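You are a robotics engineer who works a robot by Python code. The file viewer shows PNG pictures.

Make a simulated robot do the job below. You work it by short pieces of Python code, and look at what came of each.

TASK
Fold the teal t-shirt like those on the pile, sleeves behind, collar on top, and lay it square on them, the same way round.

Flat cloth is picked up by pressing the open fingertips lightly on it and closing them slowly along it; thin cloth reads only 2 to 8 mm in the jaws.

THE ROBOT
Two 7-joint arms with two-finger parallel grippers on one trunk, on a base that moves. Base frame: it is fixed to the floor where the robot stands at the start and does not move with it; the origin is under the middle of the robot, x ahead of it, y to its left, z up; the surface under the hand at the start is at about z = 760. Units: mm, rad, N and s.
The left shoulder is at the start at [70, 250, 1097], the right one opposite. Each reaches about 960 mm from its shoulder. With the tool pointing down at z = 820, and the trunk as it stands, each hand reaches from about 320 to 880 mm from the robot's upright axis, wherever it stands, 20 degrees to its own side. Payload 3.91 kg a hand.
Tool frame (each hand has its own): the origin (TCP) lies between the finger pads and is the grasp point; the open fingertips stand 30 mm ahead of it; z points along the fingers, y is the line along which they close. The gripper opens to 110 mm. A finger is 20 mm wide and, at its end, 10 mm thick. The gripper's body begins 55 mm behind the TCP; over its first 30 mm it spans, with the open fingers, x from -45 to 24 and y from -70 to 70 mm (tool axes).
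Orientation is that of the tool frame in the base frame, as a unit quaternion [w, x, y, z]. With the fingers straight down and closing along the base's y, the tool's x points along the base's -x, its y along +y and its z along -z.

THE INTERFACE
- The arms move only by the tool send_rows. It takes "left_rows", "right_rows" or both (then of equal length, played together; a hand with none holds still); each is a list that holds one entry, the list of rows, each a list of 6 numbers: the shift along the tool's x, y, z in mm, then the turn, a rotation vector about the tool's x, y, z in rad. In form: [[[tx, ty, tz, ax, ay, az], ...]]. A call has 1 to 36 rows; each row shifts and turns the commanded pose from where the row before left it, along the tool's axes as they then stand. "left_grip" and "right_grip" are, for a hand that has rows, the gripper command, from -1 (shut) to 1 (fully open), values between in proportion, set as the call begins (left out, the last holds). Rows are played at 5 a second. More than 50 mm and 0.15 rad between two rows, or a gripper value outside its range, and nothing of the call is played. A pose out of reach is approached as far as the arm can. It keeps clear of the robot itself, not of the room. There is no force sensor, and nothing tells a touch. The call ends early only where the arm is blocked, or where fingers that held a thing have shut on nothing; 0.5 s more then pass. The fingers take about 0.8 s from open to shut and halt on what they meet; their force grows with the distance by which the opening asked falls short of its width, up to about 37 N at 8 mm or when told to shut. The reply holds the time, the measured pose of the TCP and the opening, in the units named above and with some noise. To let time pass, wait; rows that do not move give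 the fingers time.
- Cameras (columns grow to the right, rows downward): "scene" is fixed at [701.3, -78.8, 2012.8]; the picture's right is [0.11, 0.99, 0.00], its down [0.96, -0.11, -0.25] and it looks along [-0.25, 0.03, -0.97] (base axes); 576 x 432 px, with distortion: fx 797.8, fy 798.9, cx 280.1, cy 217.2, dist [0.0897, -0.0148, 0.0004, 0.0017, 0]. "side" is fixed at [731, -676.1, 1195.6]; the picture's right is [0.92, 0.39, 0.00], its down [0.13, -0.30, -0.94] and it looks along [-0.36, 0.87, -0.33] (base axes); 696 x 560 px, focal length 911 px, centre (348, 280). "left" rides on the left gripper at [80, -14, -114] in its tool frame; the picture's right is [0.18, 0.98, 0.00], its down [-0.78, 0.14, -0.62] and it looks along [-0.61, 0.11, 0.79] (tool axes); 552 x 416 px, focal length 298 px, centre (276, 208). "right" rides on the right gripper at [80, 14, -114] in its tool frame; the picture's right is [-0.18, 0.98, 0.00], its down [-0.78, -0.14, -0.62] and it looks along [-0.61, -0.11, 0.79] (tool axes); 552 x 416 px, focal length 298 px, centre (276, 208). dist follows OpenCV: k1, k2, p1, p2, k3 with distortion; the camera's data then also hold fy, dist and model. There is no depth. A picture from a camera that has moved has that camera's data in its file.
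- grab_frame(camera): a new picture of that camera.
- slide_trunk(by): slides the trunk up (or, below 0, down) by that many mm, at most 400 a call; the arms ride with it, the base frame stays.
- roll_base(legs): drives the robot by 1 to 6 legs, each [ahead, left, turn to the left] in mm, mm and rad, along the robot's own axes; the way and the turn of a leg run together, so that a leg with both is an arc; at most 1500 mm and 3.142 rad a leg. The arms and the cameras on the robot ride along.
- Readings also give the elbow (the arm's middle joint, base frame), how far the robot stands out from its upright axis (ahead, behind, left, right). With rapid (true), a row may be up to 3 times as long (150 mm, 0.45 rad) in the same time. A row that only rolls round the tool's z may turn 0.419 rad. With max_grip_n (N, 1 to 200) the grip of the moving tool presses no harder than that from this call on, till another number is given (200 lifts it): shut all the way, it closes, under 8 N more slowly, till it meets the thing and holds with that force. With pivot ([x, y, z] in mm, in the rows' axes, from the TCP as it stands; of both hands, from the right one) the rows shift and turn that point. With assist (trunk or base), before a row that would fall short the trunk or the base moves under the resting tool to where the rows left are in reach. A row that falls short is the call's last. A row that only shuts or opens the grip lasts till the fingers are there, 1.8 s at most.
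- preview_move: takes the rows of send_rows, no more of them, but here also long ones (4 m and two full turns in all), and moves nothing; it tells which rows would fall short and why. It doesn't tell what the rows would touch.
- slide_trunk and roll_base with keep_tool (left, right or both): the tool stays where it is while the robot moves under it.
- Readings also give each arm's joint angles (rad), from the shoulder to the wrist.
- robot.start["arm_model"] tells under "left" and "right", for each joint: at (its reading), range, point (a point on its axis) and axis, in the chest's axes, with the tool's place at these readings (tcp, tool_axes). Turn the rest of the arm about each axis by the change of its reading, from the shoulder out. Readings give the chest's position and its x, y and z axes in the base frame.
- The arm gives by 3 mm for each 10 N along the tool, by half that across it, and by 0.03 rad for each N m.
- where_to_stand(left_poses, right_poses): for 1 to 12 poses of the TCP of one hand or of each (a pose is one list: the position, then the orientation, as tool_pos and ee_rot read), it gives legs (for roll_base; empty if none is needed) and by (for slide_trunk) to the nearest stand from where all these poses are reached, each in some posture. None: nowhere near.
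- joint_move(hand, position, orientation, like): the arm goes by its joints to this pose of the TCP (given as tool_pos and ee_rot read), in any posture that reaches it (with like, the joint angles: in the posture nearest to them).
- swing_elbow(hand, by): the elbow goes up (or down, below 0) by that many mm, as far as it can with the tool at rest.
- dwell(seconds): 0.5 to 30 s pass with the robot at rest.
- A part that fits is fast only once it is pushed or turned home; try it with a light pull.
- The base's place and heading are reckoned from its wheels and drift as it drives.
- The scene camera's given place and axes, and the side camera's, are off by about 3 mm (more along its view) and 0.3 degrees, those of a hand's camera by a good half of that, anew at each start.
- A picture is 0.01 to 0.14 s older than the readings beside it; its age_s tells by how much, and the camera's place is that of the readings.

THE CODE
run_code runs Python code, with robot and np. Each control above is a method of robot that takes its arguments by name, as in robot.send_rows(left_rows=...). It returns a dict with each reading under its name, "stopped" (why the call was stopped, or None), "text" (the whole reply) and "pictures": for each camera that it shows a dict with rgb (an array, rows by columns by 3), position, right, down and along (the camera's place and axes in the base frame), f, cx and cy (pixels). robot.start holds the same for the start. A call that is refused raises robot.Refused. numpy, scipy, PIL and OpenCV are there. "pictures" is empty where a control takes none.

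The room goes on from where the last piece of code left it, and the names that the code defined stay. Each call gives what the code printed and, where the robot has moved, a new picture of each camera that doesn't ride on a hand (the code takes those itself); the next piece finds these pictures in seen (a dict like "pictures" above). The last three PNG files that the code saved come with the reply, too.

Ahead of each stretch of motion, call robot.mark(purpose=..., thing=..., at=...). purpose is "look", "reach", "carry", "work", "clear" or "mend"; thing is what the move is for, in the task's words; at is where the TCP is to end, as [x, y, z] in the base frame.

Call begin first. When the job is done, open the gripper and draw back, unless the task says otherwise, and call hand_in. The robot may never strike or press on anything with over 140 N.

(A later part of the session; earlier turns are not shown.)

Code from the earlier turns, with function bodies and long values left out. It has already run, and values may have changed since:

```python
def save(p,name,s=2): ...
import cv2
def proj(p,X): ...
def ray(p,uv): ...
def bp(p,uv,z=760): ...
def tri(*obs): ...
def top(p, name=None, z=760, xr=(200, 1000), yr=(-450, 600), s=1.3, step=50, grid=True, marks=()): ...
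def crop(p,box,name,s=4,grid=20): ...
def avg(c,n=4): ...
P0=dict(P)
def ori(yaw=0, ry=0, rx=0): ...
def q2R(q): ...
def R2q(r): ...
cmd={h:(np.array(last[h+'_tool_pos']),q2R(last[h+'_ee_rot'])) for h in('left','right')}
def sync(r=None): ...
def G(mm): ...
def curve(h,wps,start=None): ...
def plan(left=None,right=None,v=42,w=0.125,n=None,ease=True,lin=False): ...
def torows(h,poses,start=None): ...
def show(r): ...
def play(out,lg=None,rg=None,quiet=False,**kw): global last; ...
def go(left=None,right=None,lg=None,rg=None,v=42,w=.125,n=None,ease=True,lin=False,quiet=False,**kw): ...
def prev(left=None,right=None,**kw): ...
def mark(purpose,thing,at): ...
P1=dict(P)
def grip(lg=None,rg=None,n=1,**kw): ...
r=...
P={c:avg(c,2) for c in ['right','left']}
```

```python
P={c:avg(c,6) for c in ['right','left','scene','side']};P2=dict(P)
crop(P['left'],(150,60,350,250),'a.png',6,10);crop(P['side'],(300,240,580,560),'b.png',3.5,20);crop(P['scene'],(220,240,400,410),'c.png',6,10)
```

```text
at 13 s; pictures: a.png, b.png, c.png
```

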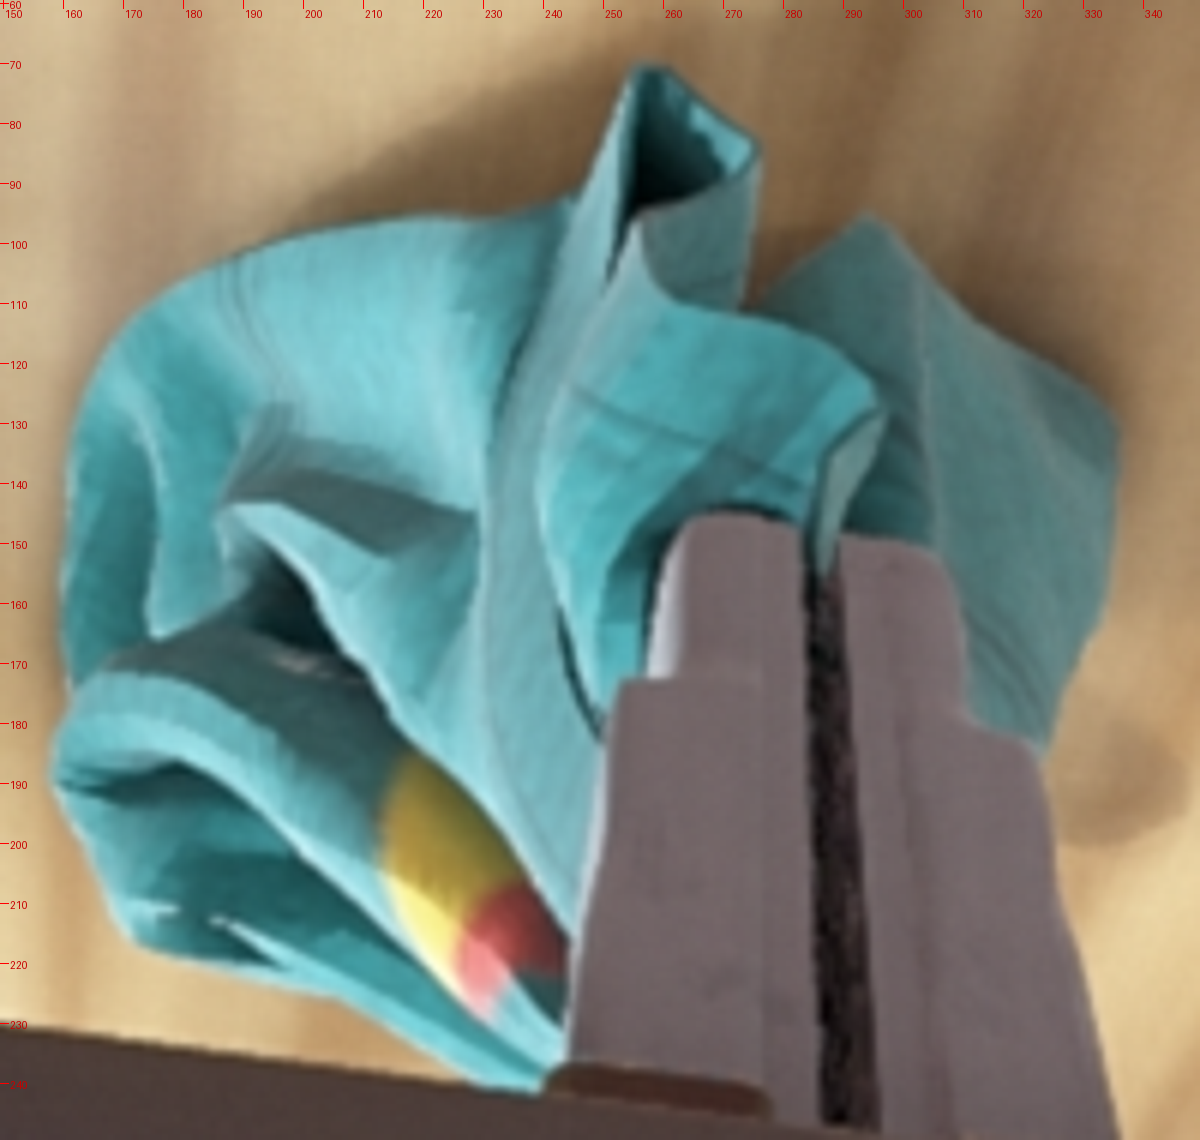

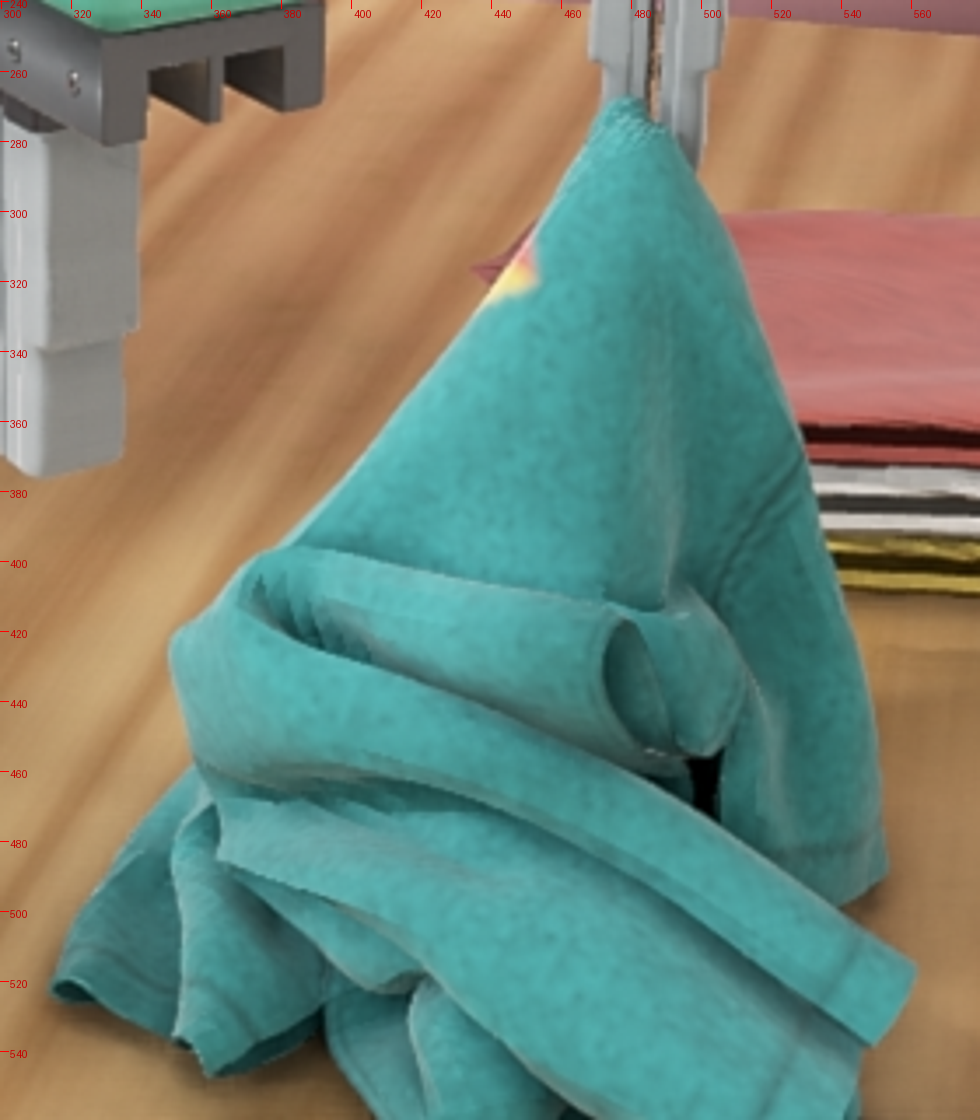

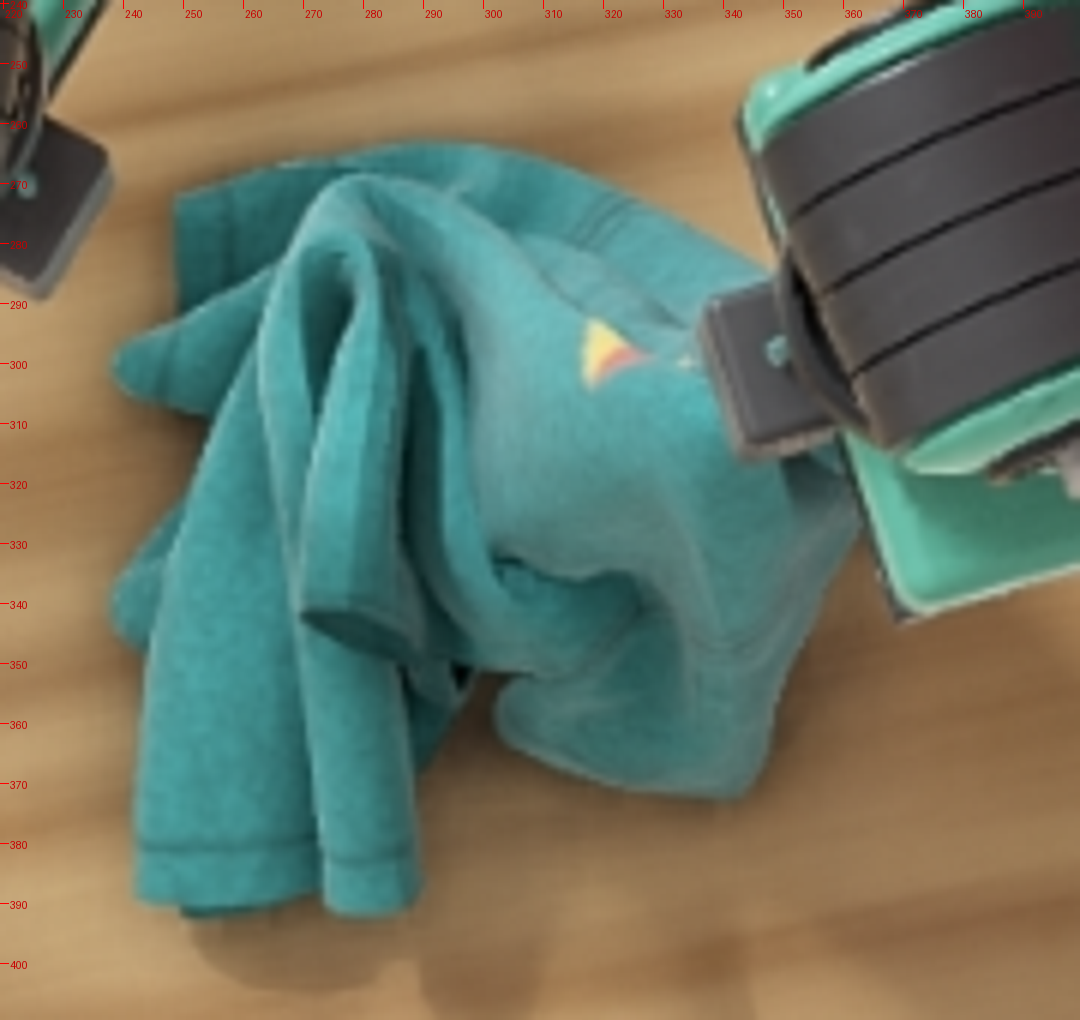

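```python
wl=[([575,25,1080],ori(-60)),([620,0,1235],ori(0))]
prev(left=wl)
mark('work','teal t-shirt (lift it open)',[620,0,1235])
r=go(left=wl,right=[([470,-190,960],ori(40)),([440,-230,960],ori(20))],rg=60,v=36)
P={c:avg(c,3) for c in ['right','left','side']}
save(P['right'],'a.png',1.5);save(P['left'],'b.png',2);save(P['side'],'c.png',1.8)
```

```text
13 rows: every row is in reach
t 15.9 stopped: None
  left [619.2, -0.8, 1236.3] gap 1.9 err [-0.8 -0.8  1.3] 0.007 elbow [401.9, 284.1, 1318.2] q [2.16, 0.14, -1.65, 1.07, 2.08, -1.85, 0.98]
  right [438.9, -229.6, 960.4] gap 59.5 err [-1.1  0.4  0.4] 0.007 elbow [301.9, -574.0, 1132.0] q [1.72, 0.99, -1.57, 2.25, -1.43, 1.62, -2.24]
at 17 s; pictures: scene, side, a.png, b.png, c.png
```

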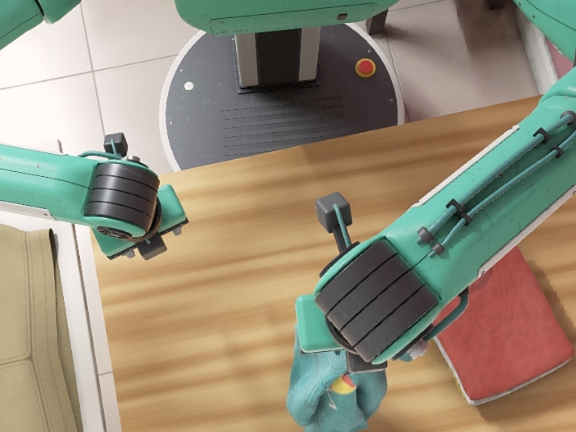

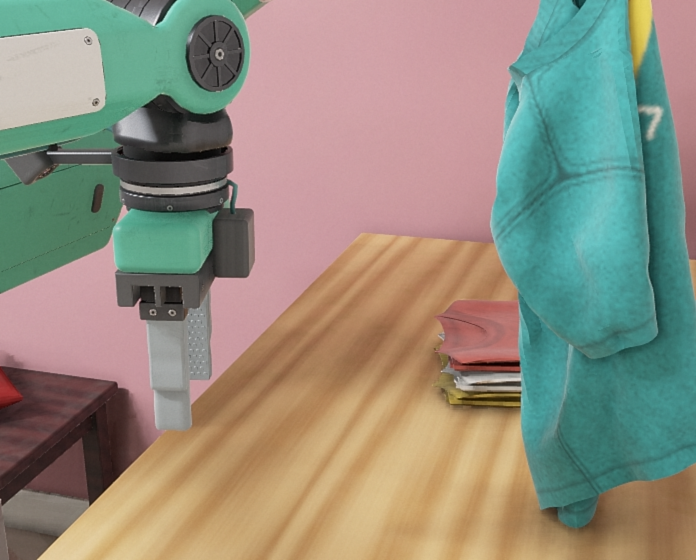

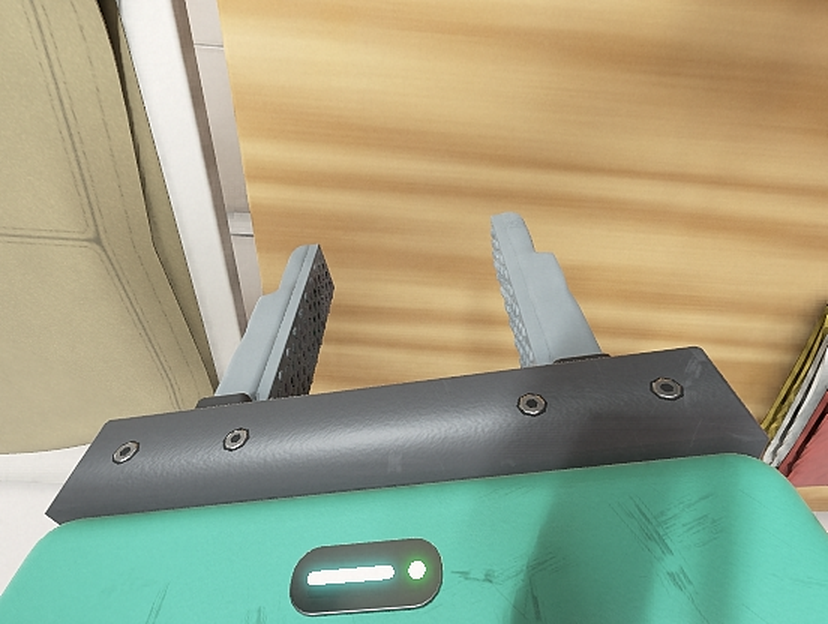

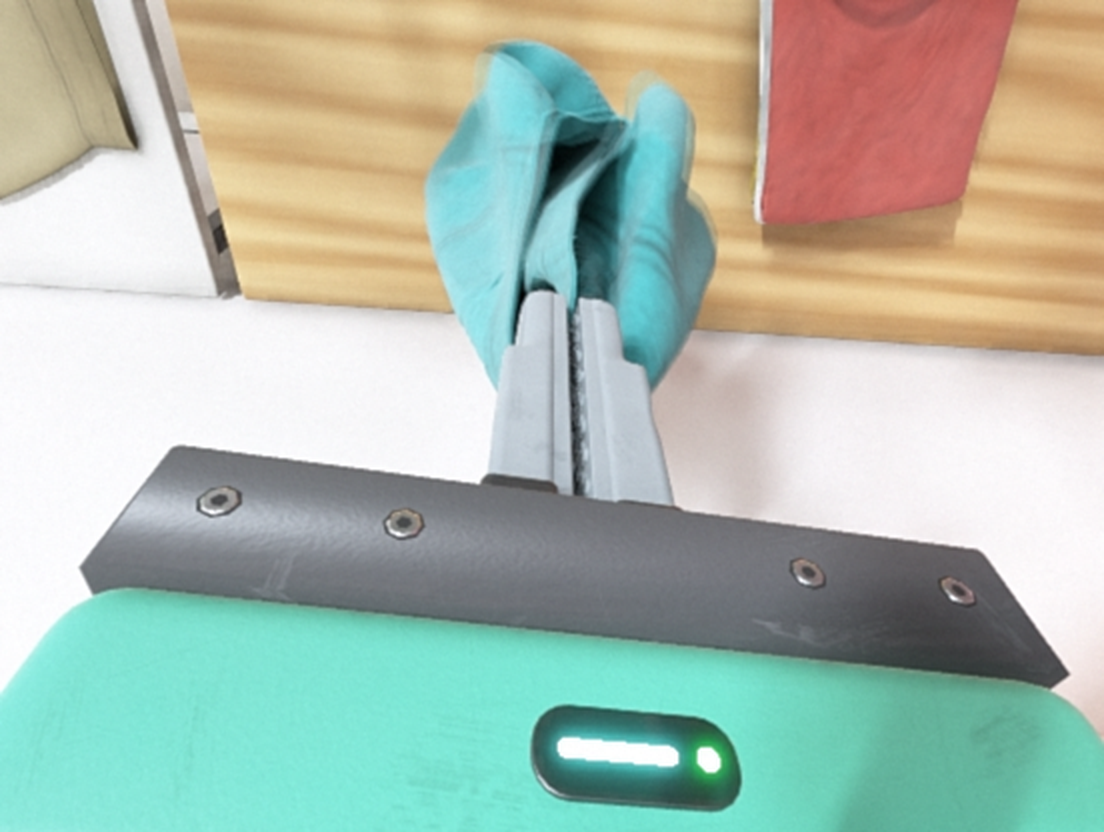

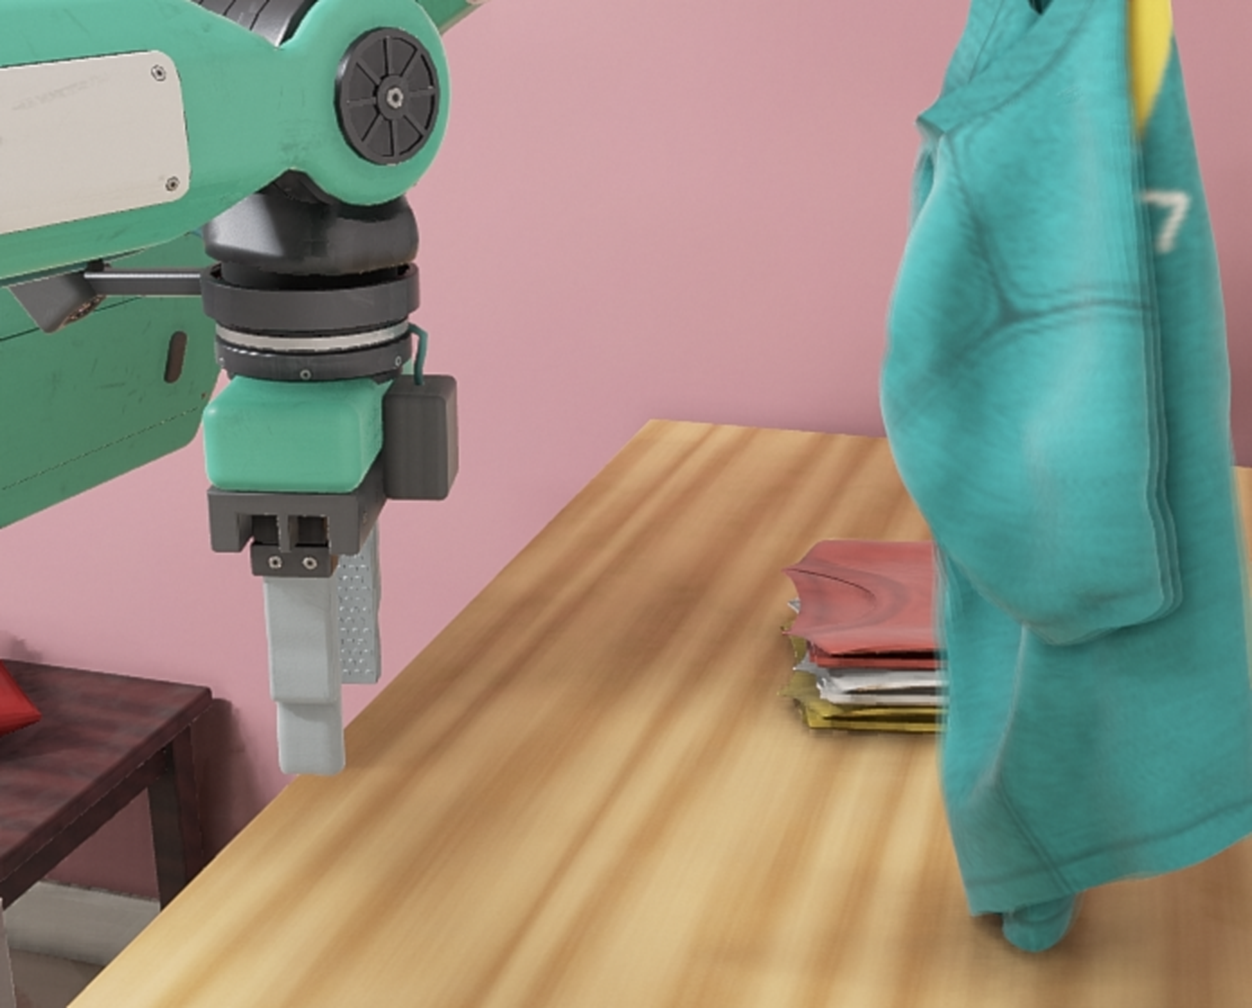

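```python
wl=[([625,-30,1110],ori(0)),([545,-50,950],ori(0)),([440,-55,840],ori(0)),([385,-55,806],ori(0))]
prev(left=wl)
mark('work','teal t-shirt (lay it on its back)',[385,-55,806])
r=go(left=wl,v=36)
P={c:avg(c,3) for c in ['right','left','side','scene']}
save(P['right'],'a.png',1.5);save(P['left'],'b.png',1.5);top(P['scene'],'c.png',z=775,xr=(280,760),yr=(-330,200),s=2.2)
```

```text
14 rows: every row is in reach
t 23.1 stopped: None
  left [383.9, -54.5, 806.8] gap 1.9 err [-1.1  0.5  0.8] 0.003 elbow [464.3, 268.9, 1162.2] q [1.76, 0.09, -2.01, 2.02, 1.56, -1.11, 1.89]
  right [439.3, -229.6, 961.0] gap 59.5 err [-0.7  0.4  1. ] 0.009 elbow [303.2, -574.1, 1130.9] q [1.72, 0.99, -1.57, 2.24, -1.42, 1.62, -2.24]
at 25 s; pictures: scene, side, a.png, b.png, c.png
```

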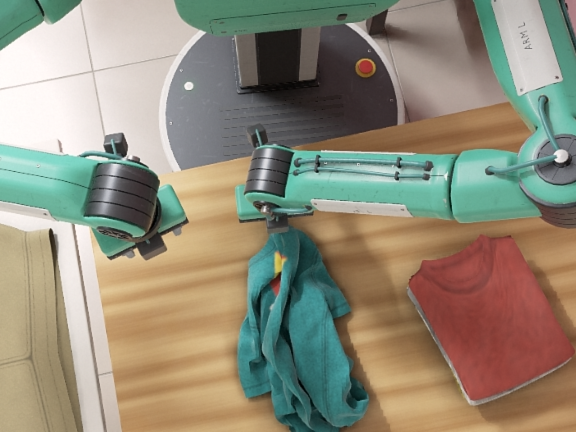

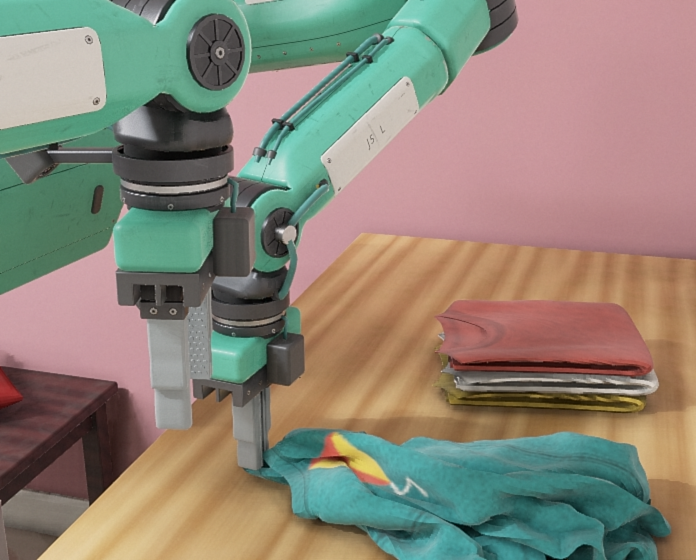

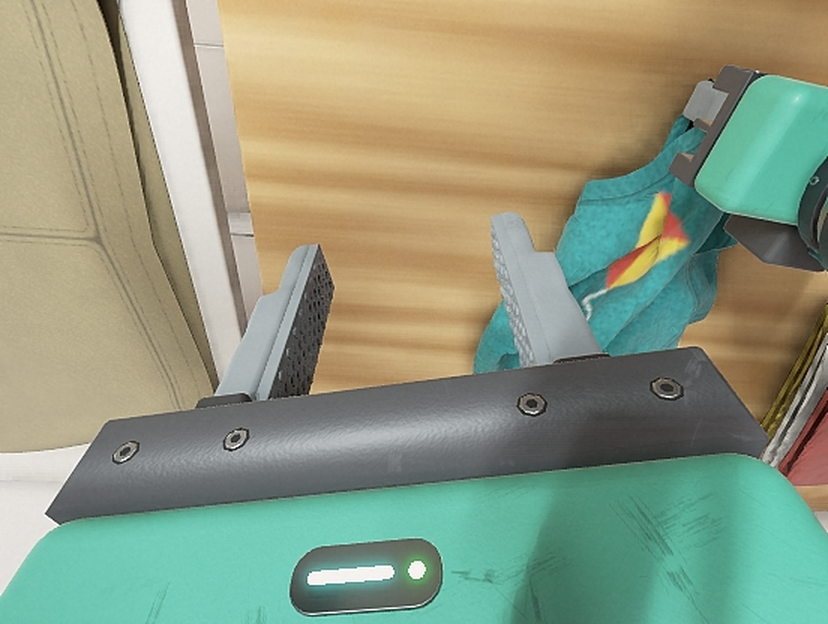

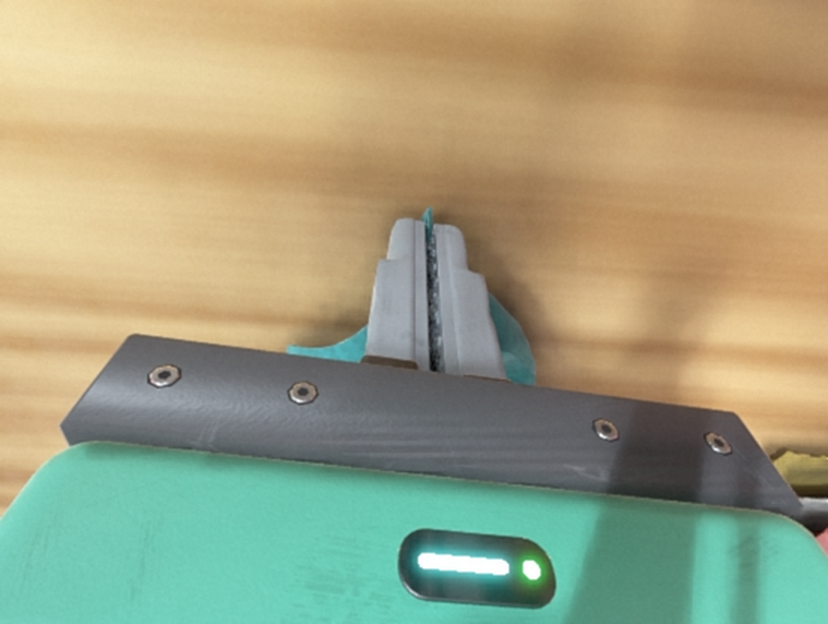

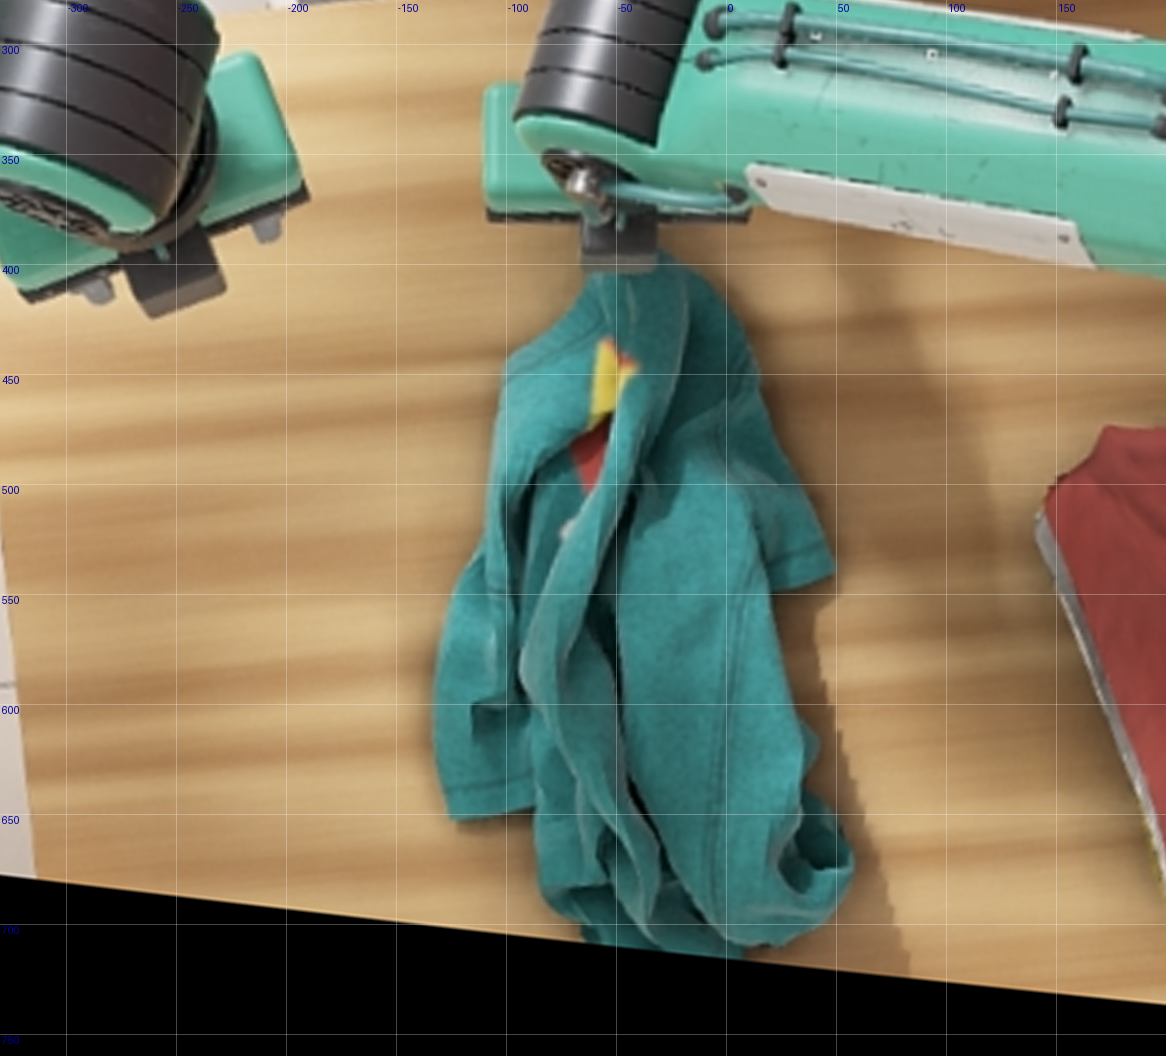

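```python
P3={c:avg(c,6) for c in ['right','side','scene']}
crop(P3['side'],(230,410,480,560),'a.png',5,10);crop(P3['scene'],(225,215,375,410),'b.png',6,10);crop(P3['right'],(300,60,500,260),'c.png',5,10)
```

```text
at 27 s; pictures: a.png, b.png, c.png
```

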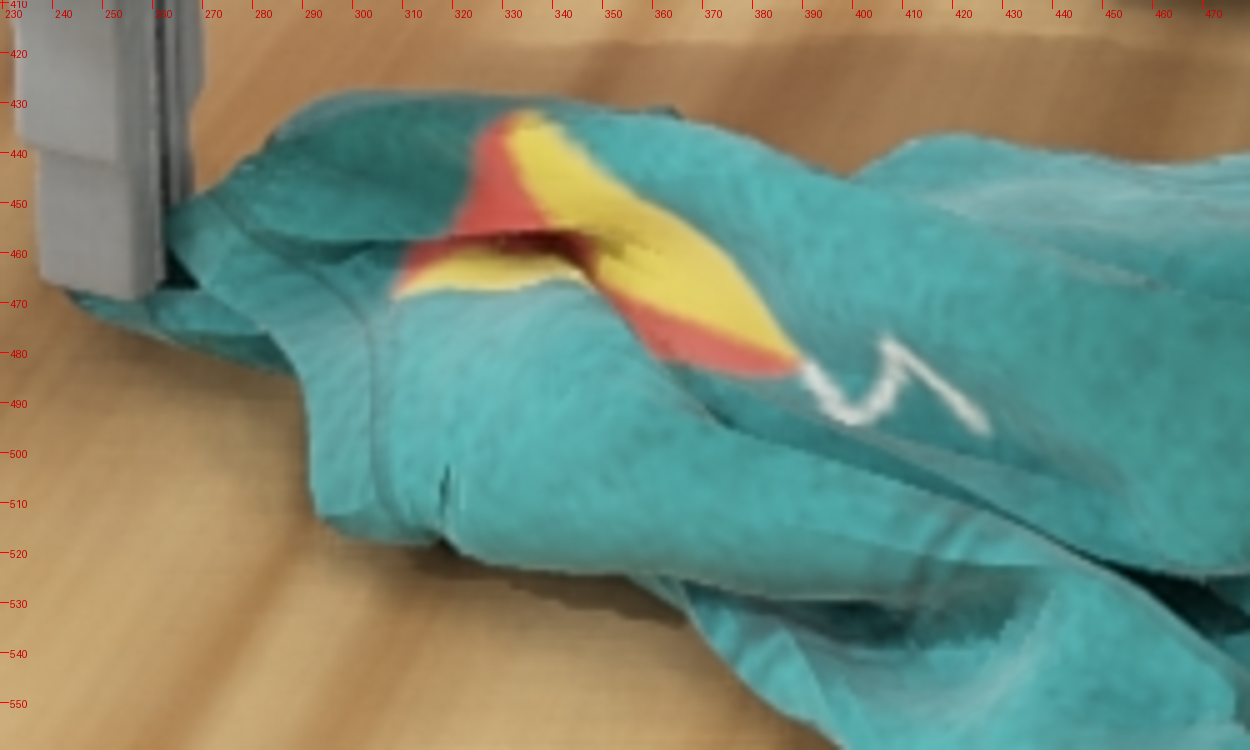

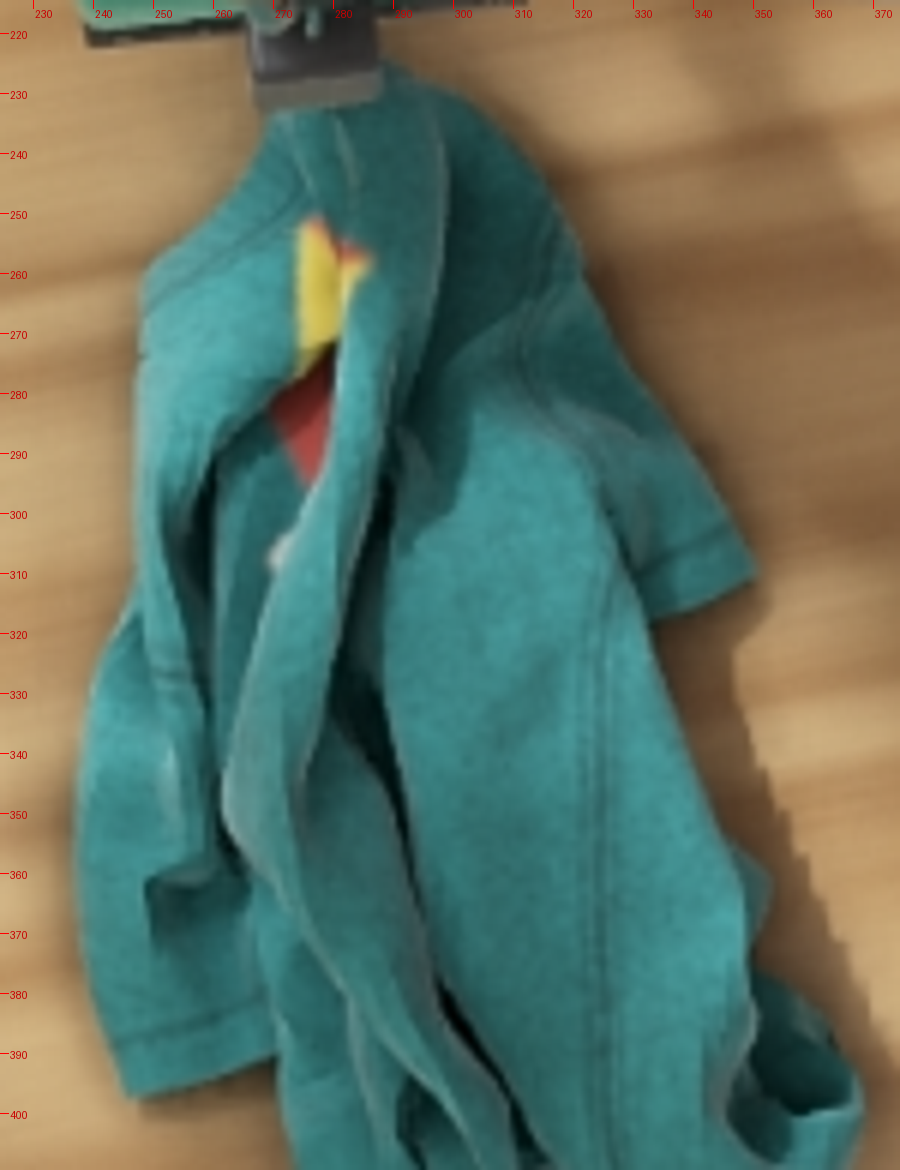

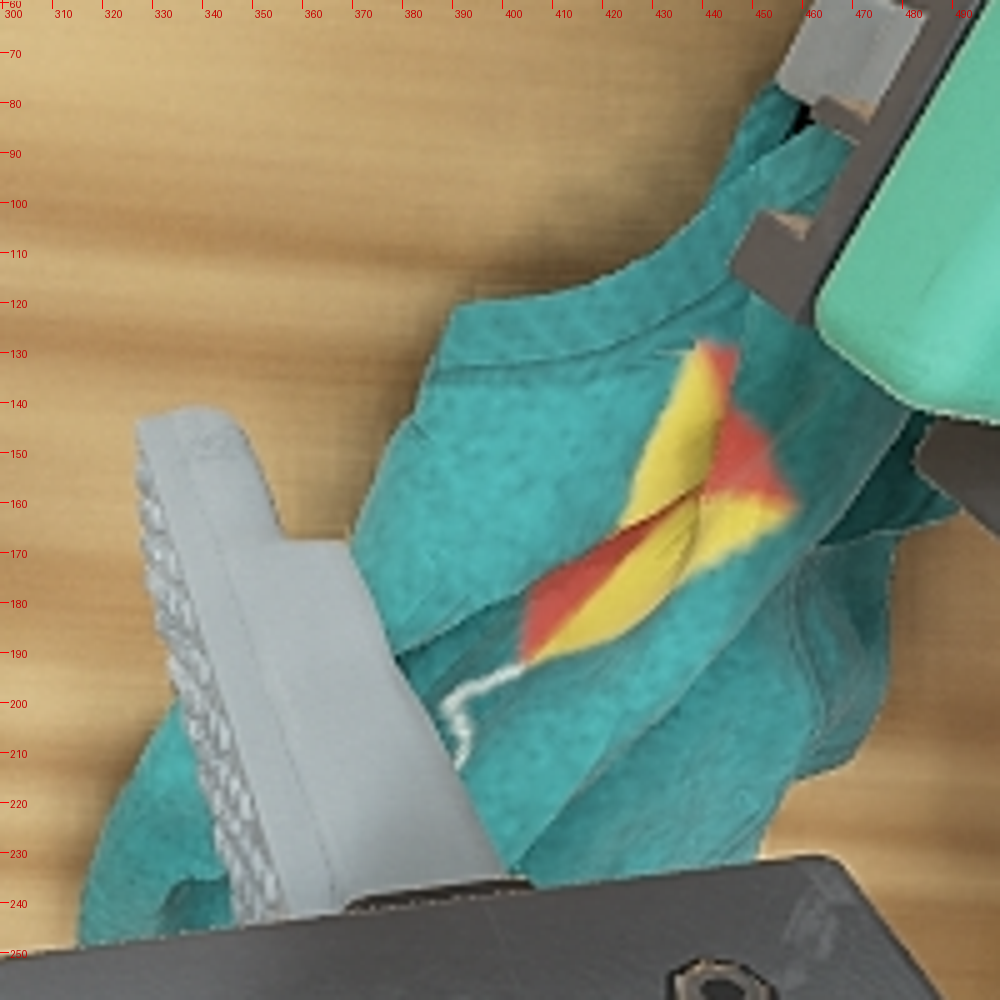

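```python
mark('clear','collar of the teal t-shirt',[385,-55,850])
grip(lg=44,quiet=True)
wl=[([383,-52,850],ori(0)),([410,0,875],ori(15)),([440,22,868],ori(30))]
wr=[([450,-220,940],ori(20)),([490,-170,900],ori(15)),([525,-128,868],ori(8))]
prev(left=wl,right=wr)
mark('reach','shoulders of the teal t-shirt',[525,-128,868])
r=go(left=wl,right=wr,lg=50,rg=50,v=36)
P={c:avg(c,5) for c in ['right','left']}
crop(P['right'],(150,20,420,230),'a.png',4.5,10);crop(P['left'],(150,20,420,230),'b.png',4.5,10)
```

```text
7 rows: every row is in reach
t 29.3 stopped: None
  left [439.0, 22.4, 868.6] gap 49.9 err [-1.   0.4  0.6] 0.006 elbow [439.0, 365.1, 1203.0] q [1.87, 0.34, -1.98, 2.06, 1.69, -1.18, 2.16]
  right [523.7, -126.9, 868.8] gap 49.6 err [-1.3  1.1  0.8] 0.005 elbow [400.9, -475.1, 1095.1] q [1.58, 0.65, -1.67, 1.94, -1.61, 1.48, -1.98]
at 29 s; pictures: scene, side, a.png, b.png
```

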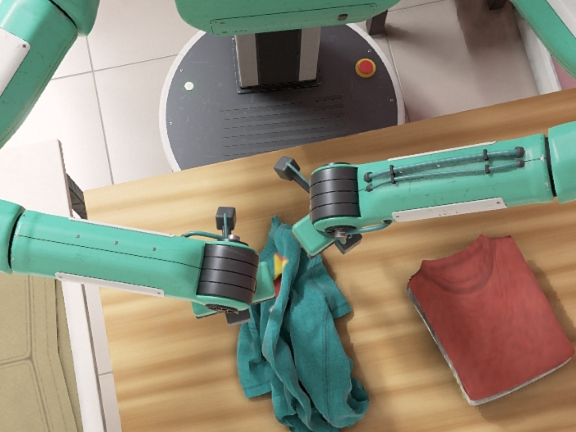

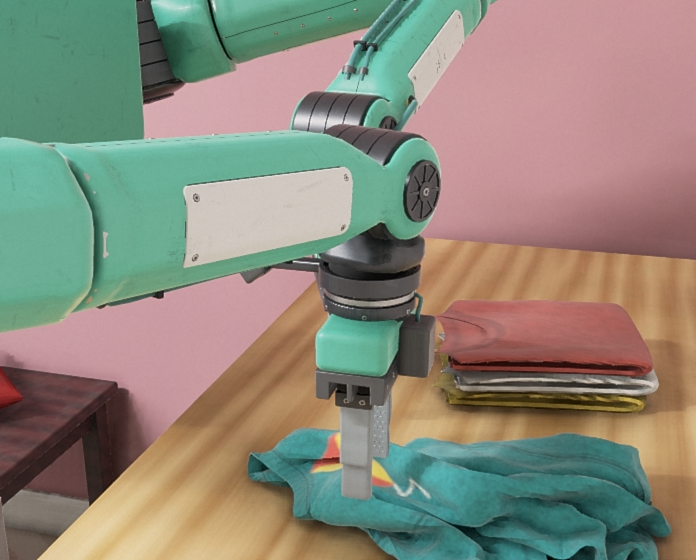

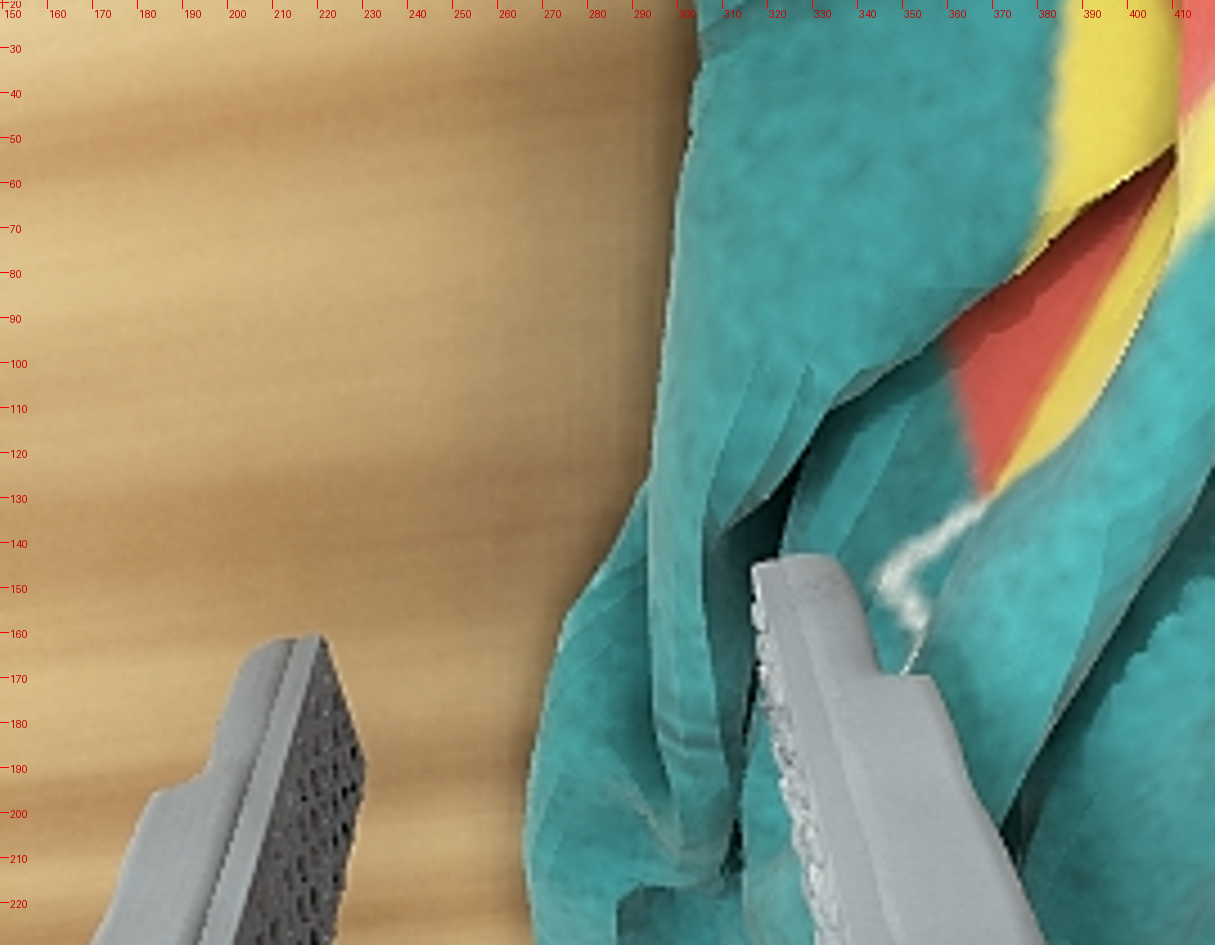

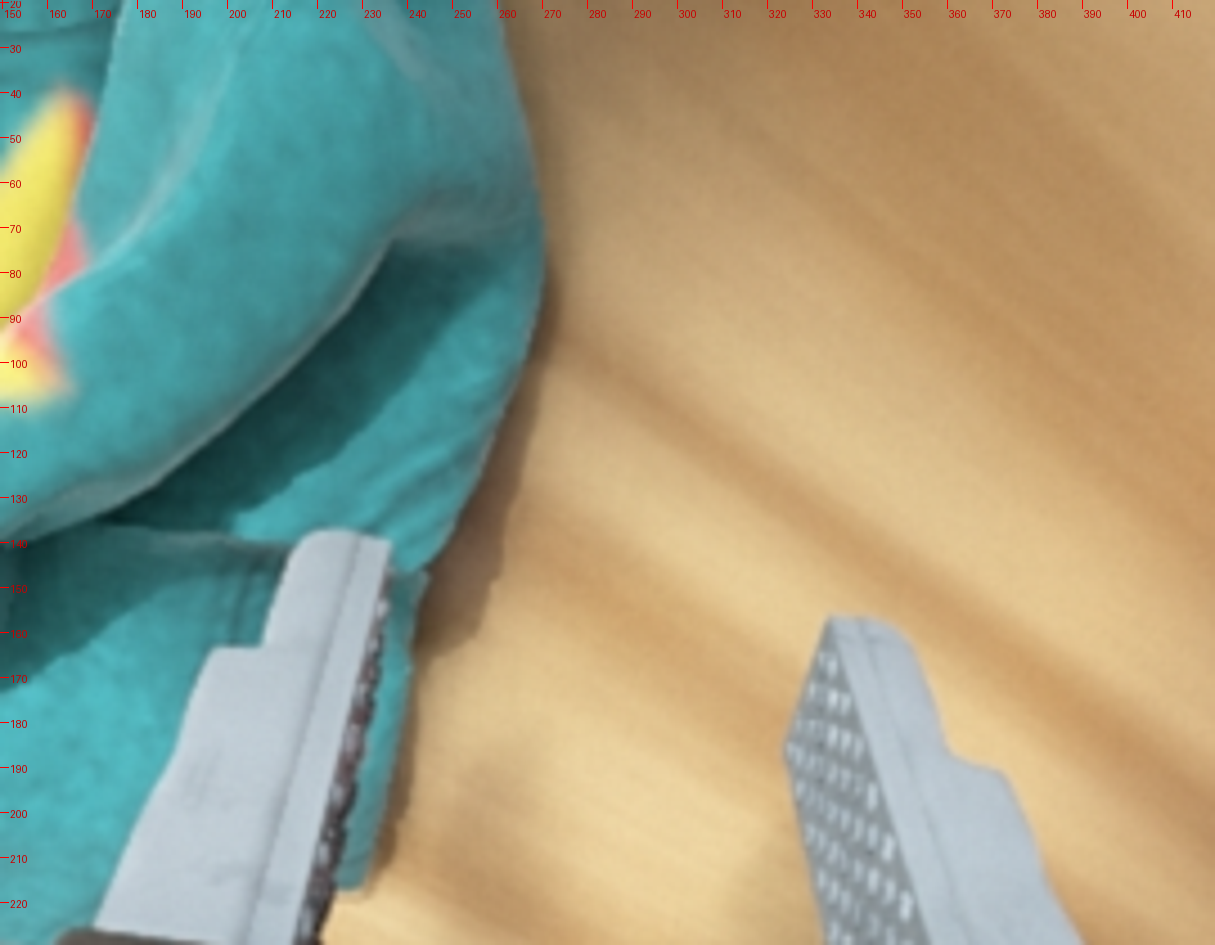

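```python
P4=dict(P)
for z in (765,775,785):
    print(z,'N',bp(P['right'],(285,147),z),'side',bp(P3['side'],(378,538),z),'F',bp(P['left'],(256,112),z),bp(P3['scene'],(317,253),z))
print('N fold seam',tri((P['right'],(301,182)),(P3['side'],(422,516))))
print('N neck',tri((P3['right'],(390,121)),(P3['side'],(292,512)),(P3['scene'],(248.5,260))))
def woodmask(p):
    a=p['rgb'].astype(float); m=(a[...,0]>a[...,1]+8)&(a[...,1]>a[...,2]+18)&(a[...,0]>110)
    return cv2.erode(m.astype(np.uint8),np.ones((7,7)))
def woodtop(p,z,xr,yr):
    xs=np.arange(*xr,1.);ys=np.arange(*yr,1.);Y,X=np.meshgrid(ys,xs)
    uv=np.nan_to_num(proj(p,np.stack([X,Y,np.full_like(X,z)],-1)),nan=-100).astype(np.float32)
    a=np.log(p['rgb'].astype(np.float32)+1); f=a[...,1]-a[...,0]
    g=cv2.remap(f,uv[...,0],uv[...,1],cv2.INTER_LINEAR); m=cv2.remap(woodmask(p),uv[...,0],uv[...,1],cv2.INTER_NEAREST).astype(np.float32)
    bl=lambda s: cv2.GaussianBlur(g*m,(0,0),s)/(cv2.GaussianBlur(m,(0,0),s)+1e-6)
    return bl(1.5)-bl(10),m
def zscan(p,q,xr=(300,800),yr=(-300,140)):
    zs=np.arange(745,778,1.5);o=[]
    for z in zs:
        a,m=woodtop(p,z,xr,yr);b,n=woodtop(q,z,xr,yr);k=(m*n)>0
        o.append(np.corrcoef(a[k],b[k])[0,1])
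    return zs[np.argmax(o)],round(max(o),2),k.sum()
print(zscan(P4['left'],P1['left']),zscan(P4['left'],P0['left']),zscan(P4['right'],P0['right']),zscan(P4['right'],P3['right']),zscan(P1['right'],P0['right']))
top(P['right'],'a.png',z=770,xr=(440,620),yr=(-190,-30),s=5,step=10)
top(P['left'],'b.png',z=770,xr=(370,530),yr=(-70,90),s=5,step=10)
```

```text
765 N [ 551.9 -121.4  765. ] side [515.4 -98.6 765. ] F [447.7  10.6 765. ] [442.    9.8 765. ]
775 N [ 546.9 -121.5  775. ] side [ 520.4 -112.   775. ] F [444.4   8.7 775. ] [444.1   9.1 775. ]
785 N [ 541.9 -121.7  785. ] side [ 525.4 -125.4  785. ] F [441.2   6.9 785. ] [446.2   8.4 785. ]
N fold seam (array([ 557.1, -112.3,  805.7]), [1.8951697860121166, 1.895169786012265])
N neck (array([ 447.8, -105.5,  778.4]), [7.543058471462067, 4.537146250703278, 6.7735433107967244])
(np.float64(755.5), np.float64(0.87), np.int64(10376)) (np.float64(763.0), np.float64(0.85), np.int64(1850)) (np.float64(760.0), np.float64(0.93), np.int64(37156)) (np.float64(770.5), np.float64(0.92), np.int64(27141)) (np.float64(767.5), np.float64(0.95), np.int64(51657))
at 29 s; pictures: a.png, b.png
```

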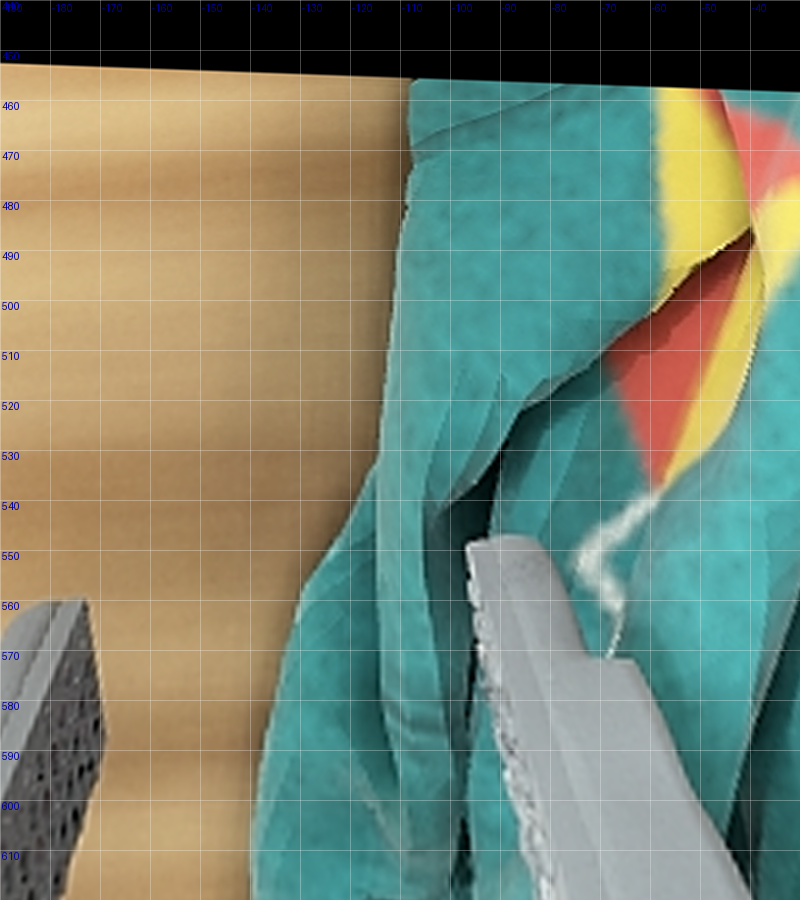

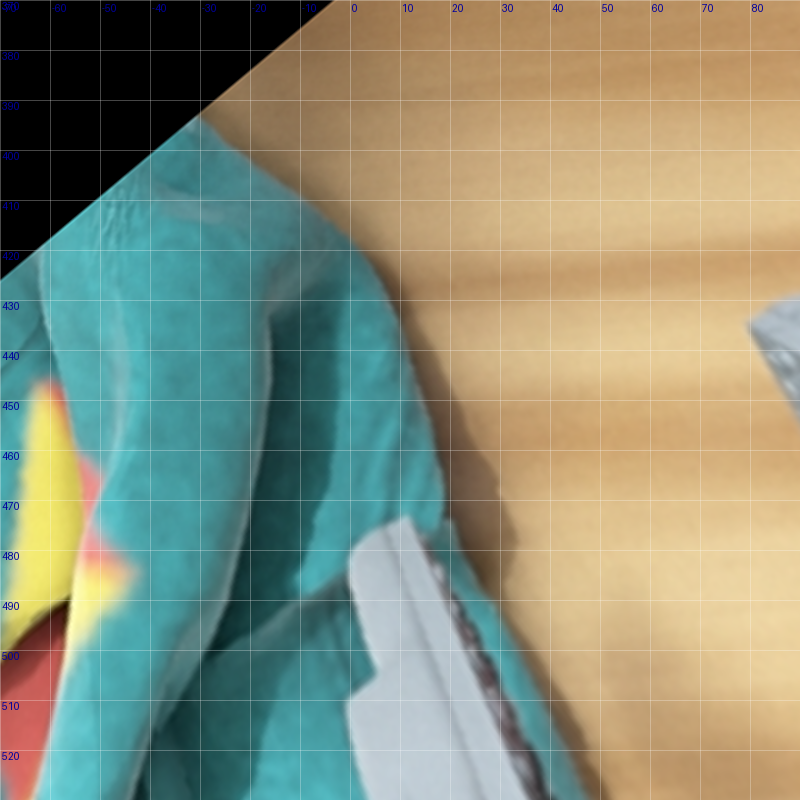

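```python
mark('reach','shoulders of the teal t-shirt',[547,-119,793])
wl=[([441,26,825],ori(20)),([444,12,812],ori(18)),([446,7,796],ori(18))]
wr=[([543,-142,825],ori(-8)),([547,-124,812],ori(-10)),([547,-119,796],ori(-10))]
r=go(left=wl,right=wr,lg=40,rg=40,v=22)
def zerr(h,n=4):
    return np.mean([robot.grab_frame(camera=h)[h+'_tool_pos'][2] for i in range(n)])-cmd[h][0][2]
print(zerr('left'),zerr('right'))
P={c:avg(c,2) for c in ['right','left']}
crop(P['right'],(150,60,420,250),'a.png',3.5,10);crop(P['left'],(150,60,420,250),'b.png',3.5,10)
```

```text
t 31.1 stopped: None
  left [444.8, 7.3, 797.0] gap 39.7 err [-1.2  0.3  1. ] 0.006 elbow [456.3, 336.0, 1158.0] q [1.76, 0.26, -2.06, 1.98, 1.56, -1.1, 1.99]
  right [545.6, -117.9, 797.2] gap 39.4 err [-1.4  1.1  1.2] 0.003 elbow [410.0, -458.0, 1057.0] q [1.46, 0.59, -1.72, 1.83, -1.71, 1.4, -1.71]
Traceback (most recent call last):
  File "code19", line 8, in <module>
    print(zerr('left'),zerr('right'))
          ~~~~^^^^^^^^
  File "code19", line 7, in zerr
    return np.mean([robot.grab_frame(camera=h)[h+'_tool_pos'][2] for i in range(n)])-cmd[h][0][2]
                    ~~~~~~~~~~~~~~~~~~~~~~~~~~^^^^^^^^^^^^^^^
KeyError: 'left_tool_pos'
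at 31 s; pictures: scene, side
```

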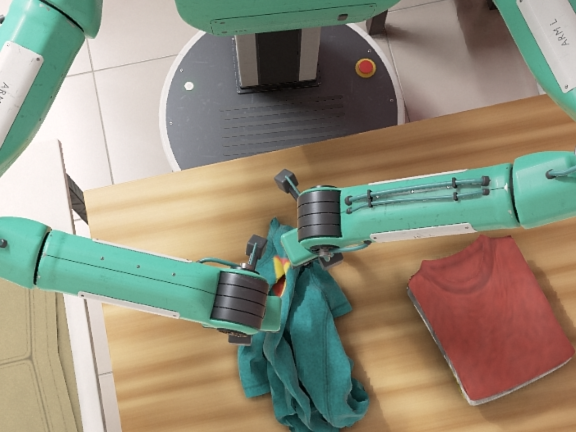

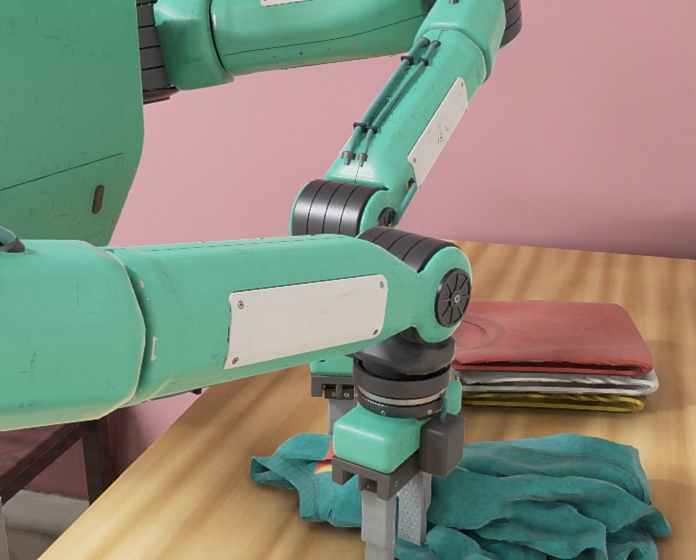

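```python
def touch(hands,zmin=784,step=3.5,thr=2.0):
    act=list(hands)
    while act:
        out={h:[(cmd[h][0]-[0,0,step],cmd[h][1])] for h in act}
        r=play(out,quiet=True)
        e={h:r[h+'_tool_pos'][2]-cmd[h][0][2] for h in act}
        print({h:(round(cmd[h][0][2],1),round(e[h],1)) for h in act})
        act=[h for h in act if e[h]<thr and cmd[h][0][2]-step>=zmin]
    return r
r=touch(['left','right'],zmin=784,step=4,thr=2.2)
P={c:avg(c,2) for c in ['right','left']}
crop(P['right'],(150,60,420,250),'a.png',3.5,10);crop(P['left'],(150,60,420,250),'b.png',3.5,10)
```

```text
{'left': (np.float64(792.0), np.float64(3.2)), 'right': (np.float64(792.0), np.float64(3.7))}
at 32 s; pictures: scene, side, a.png, b.png
```

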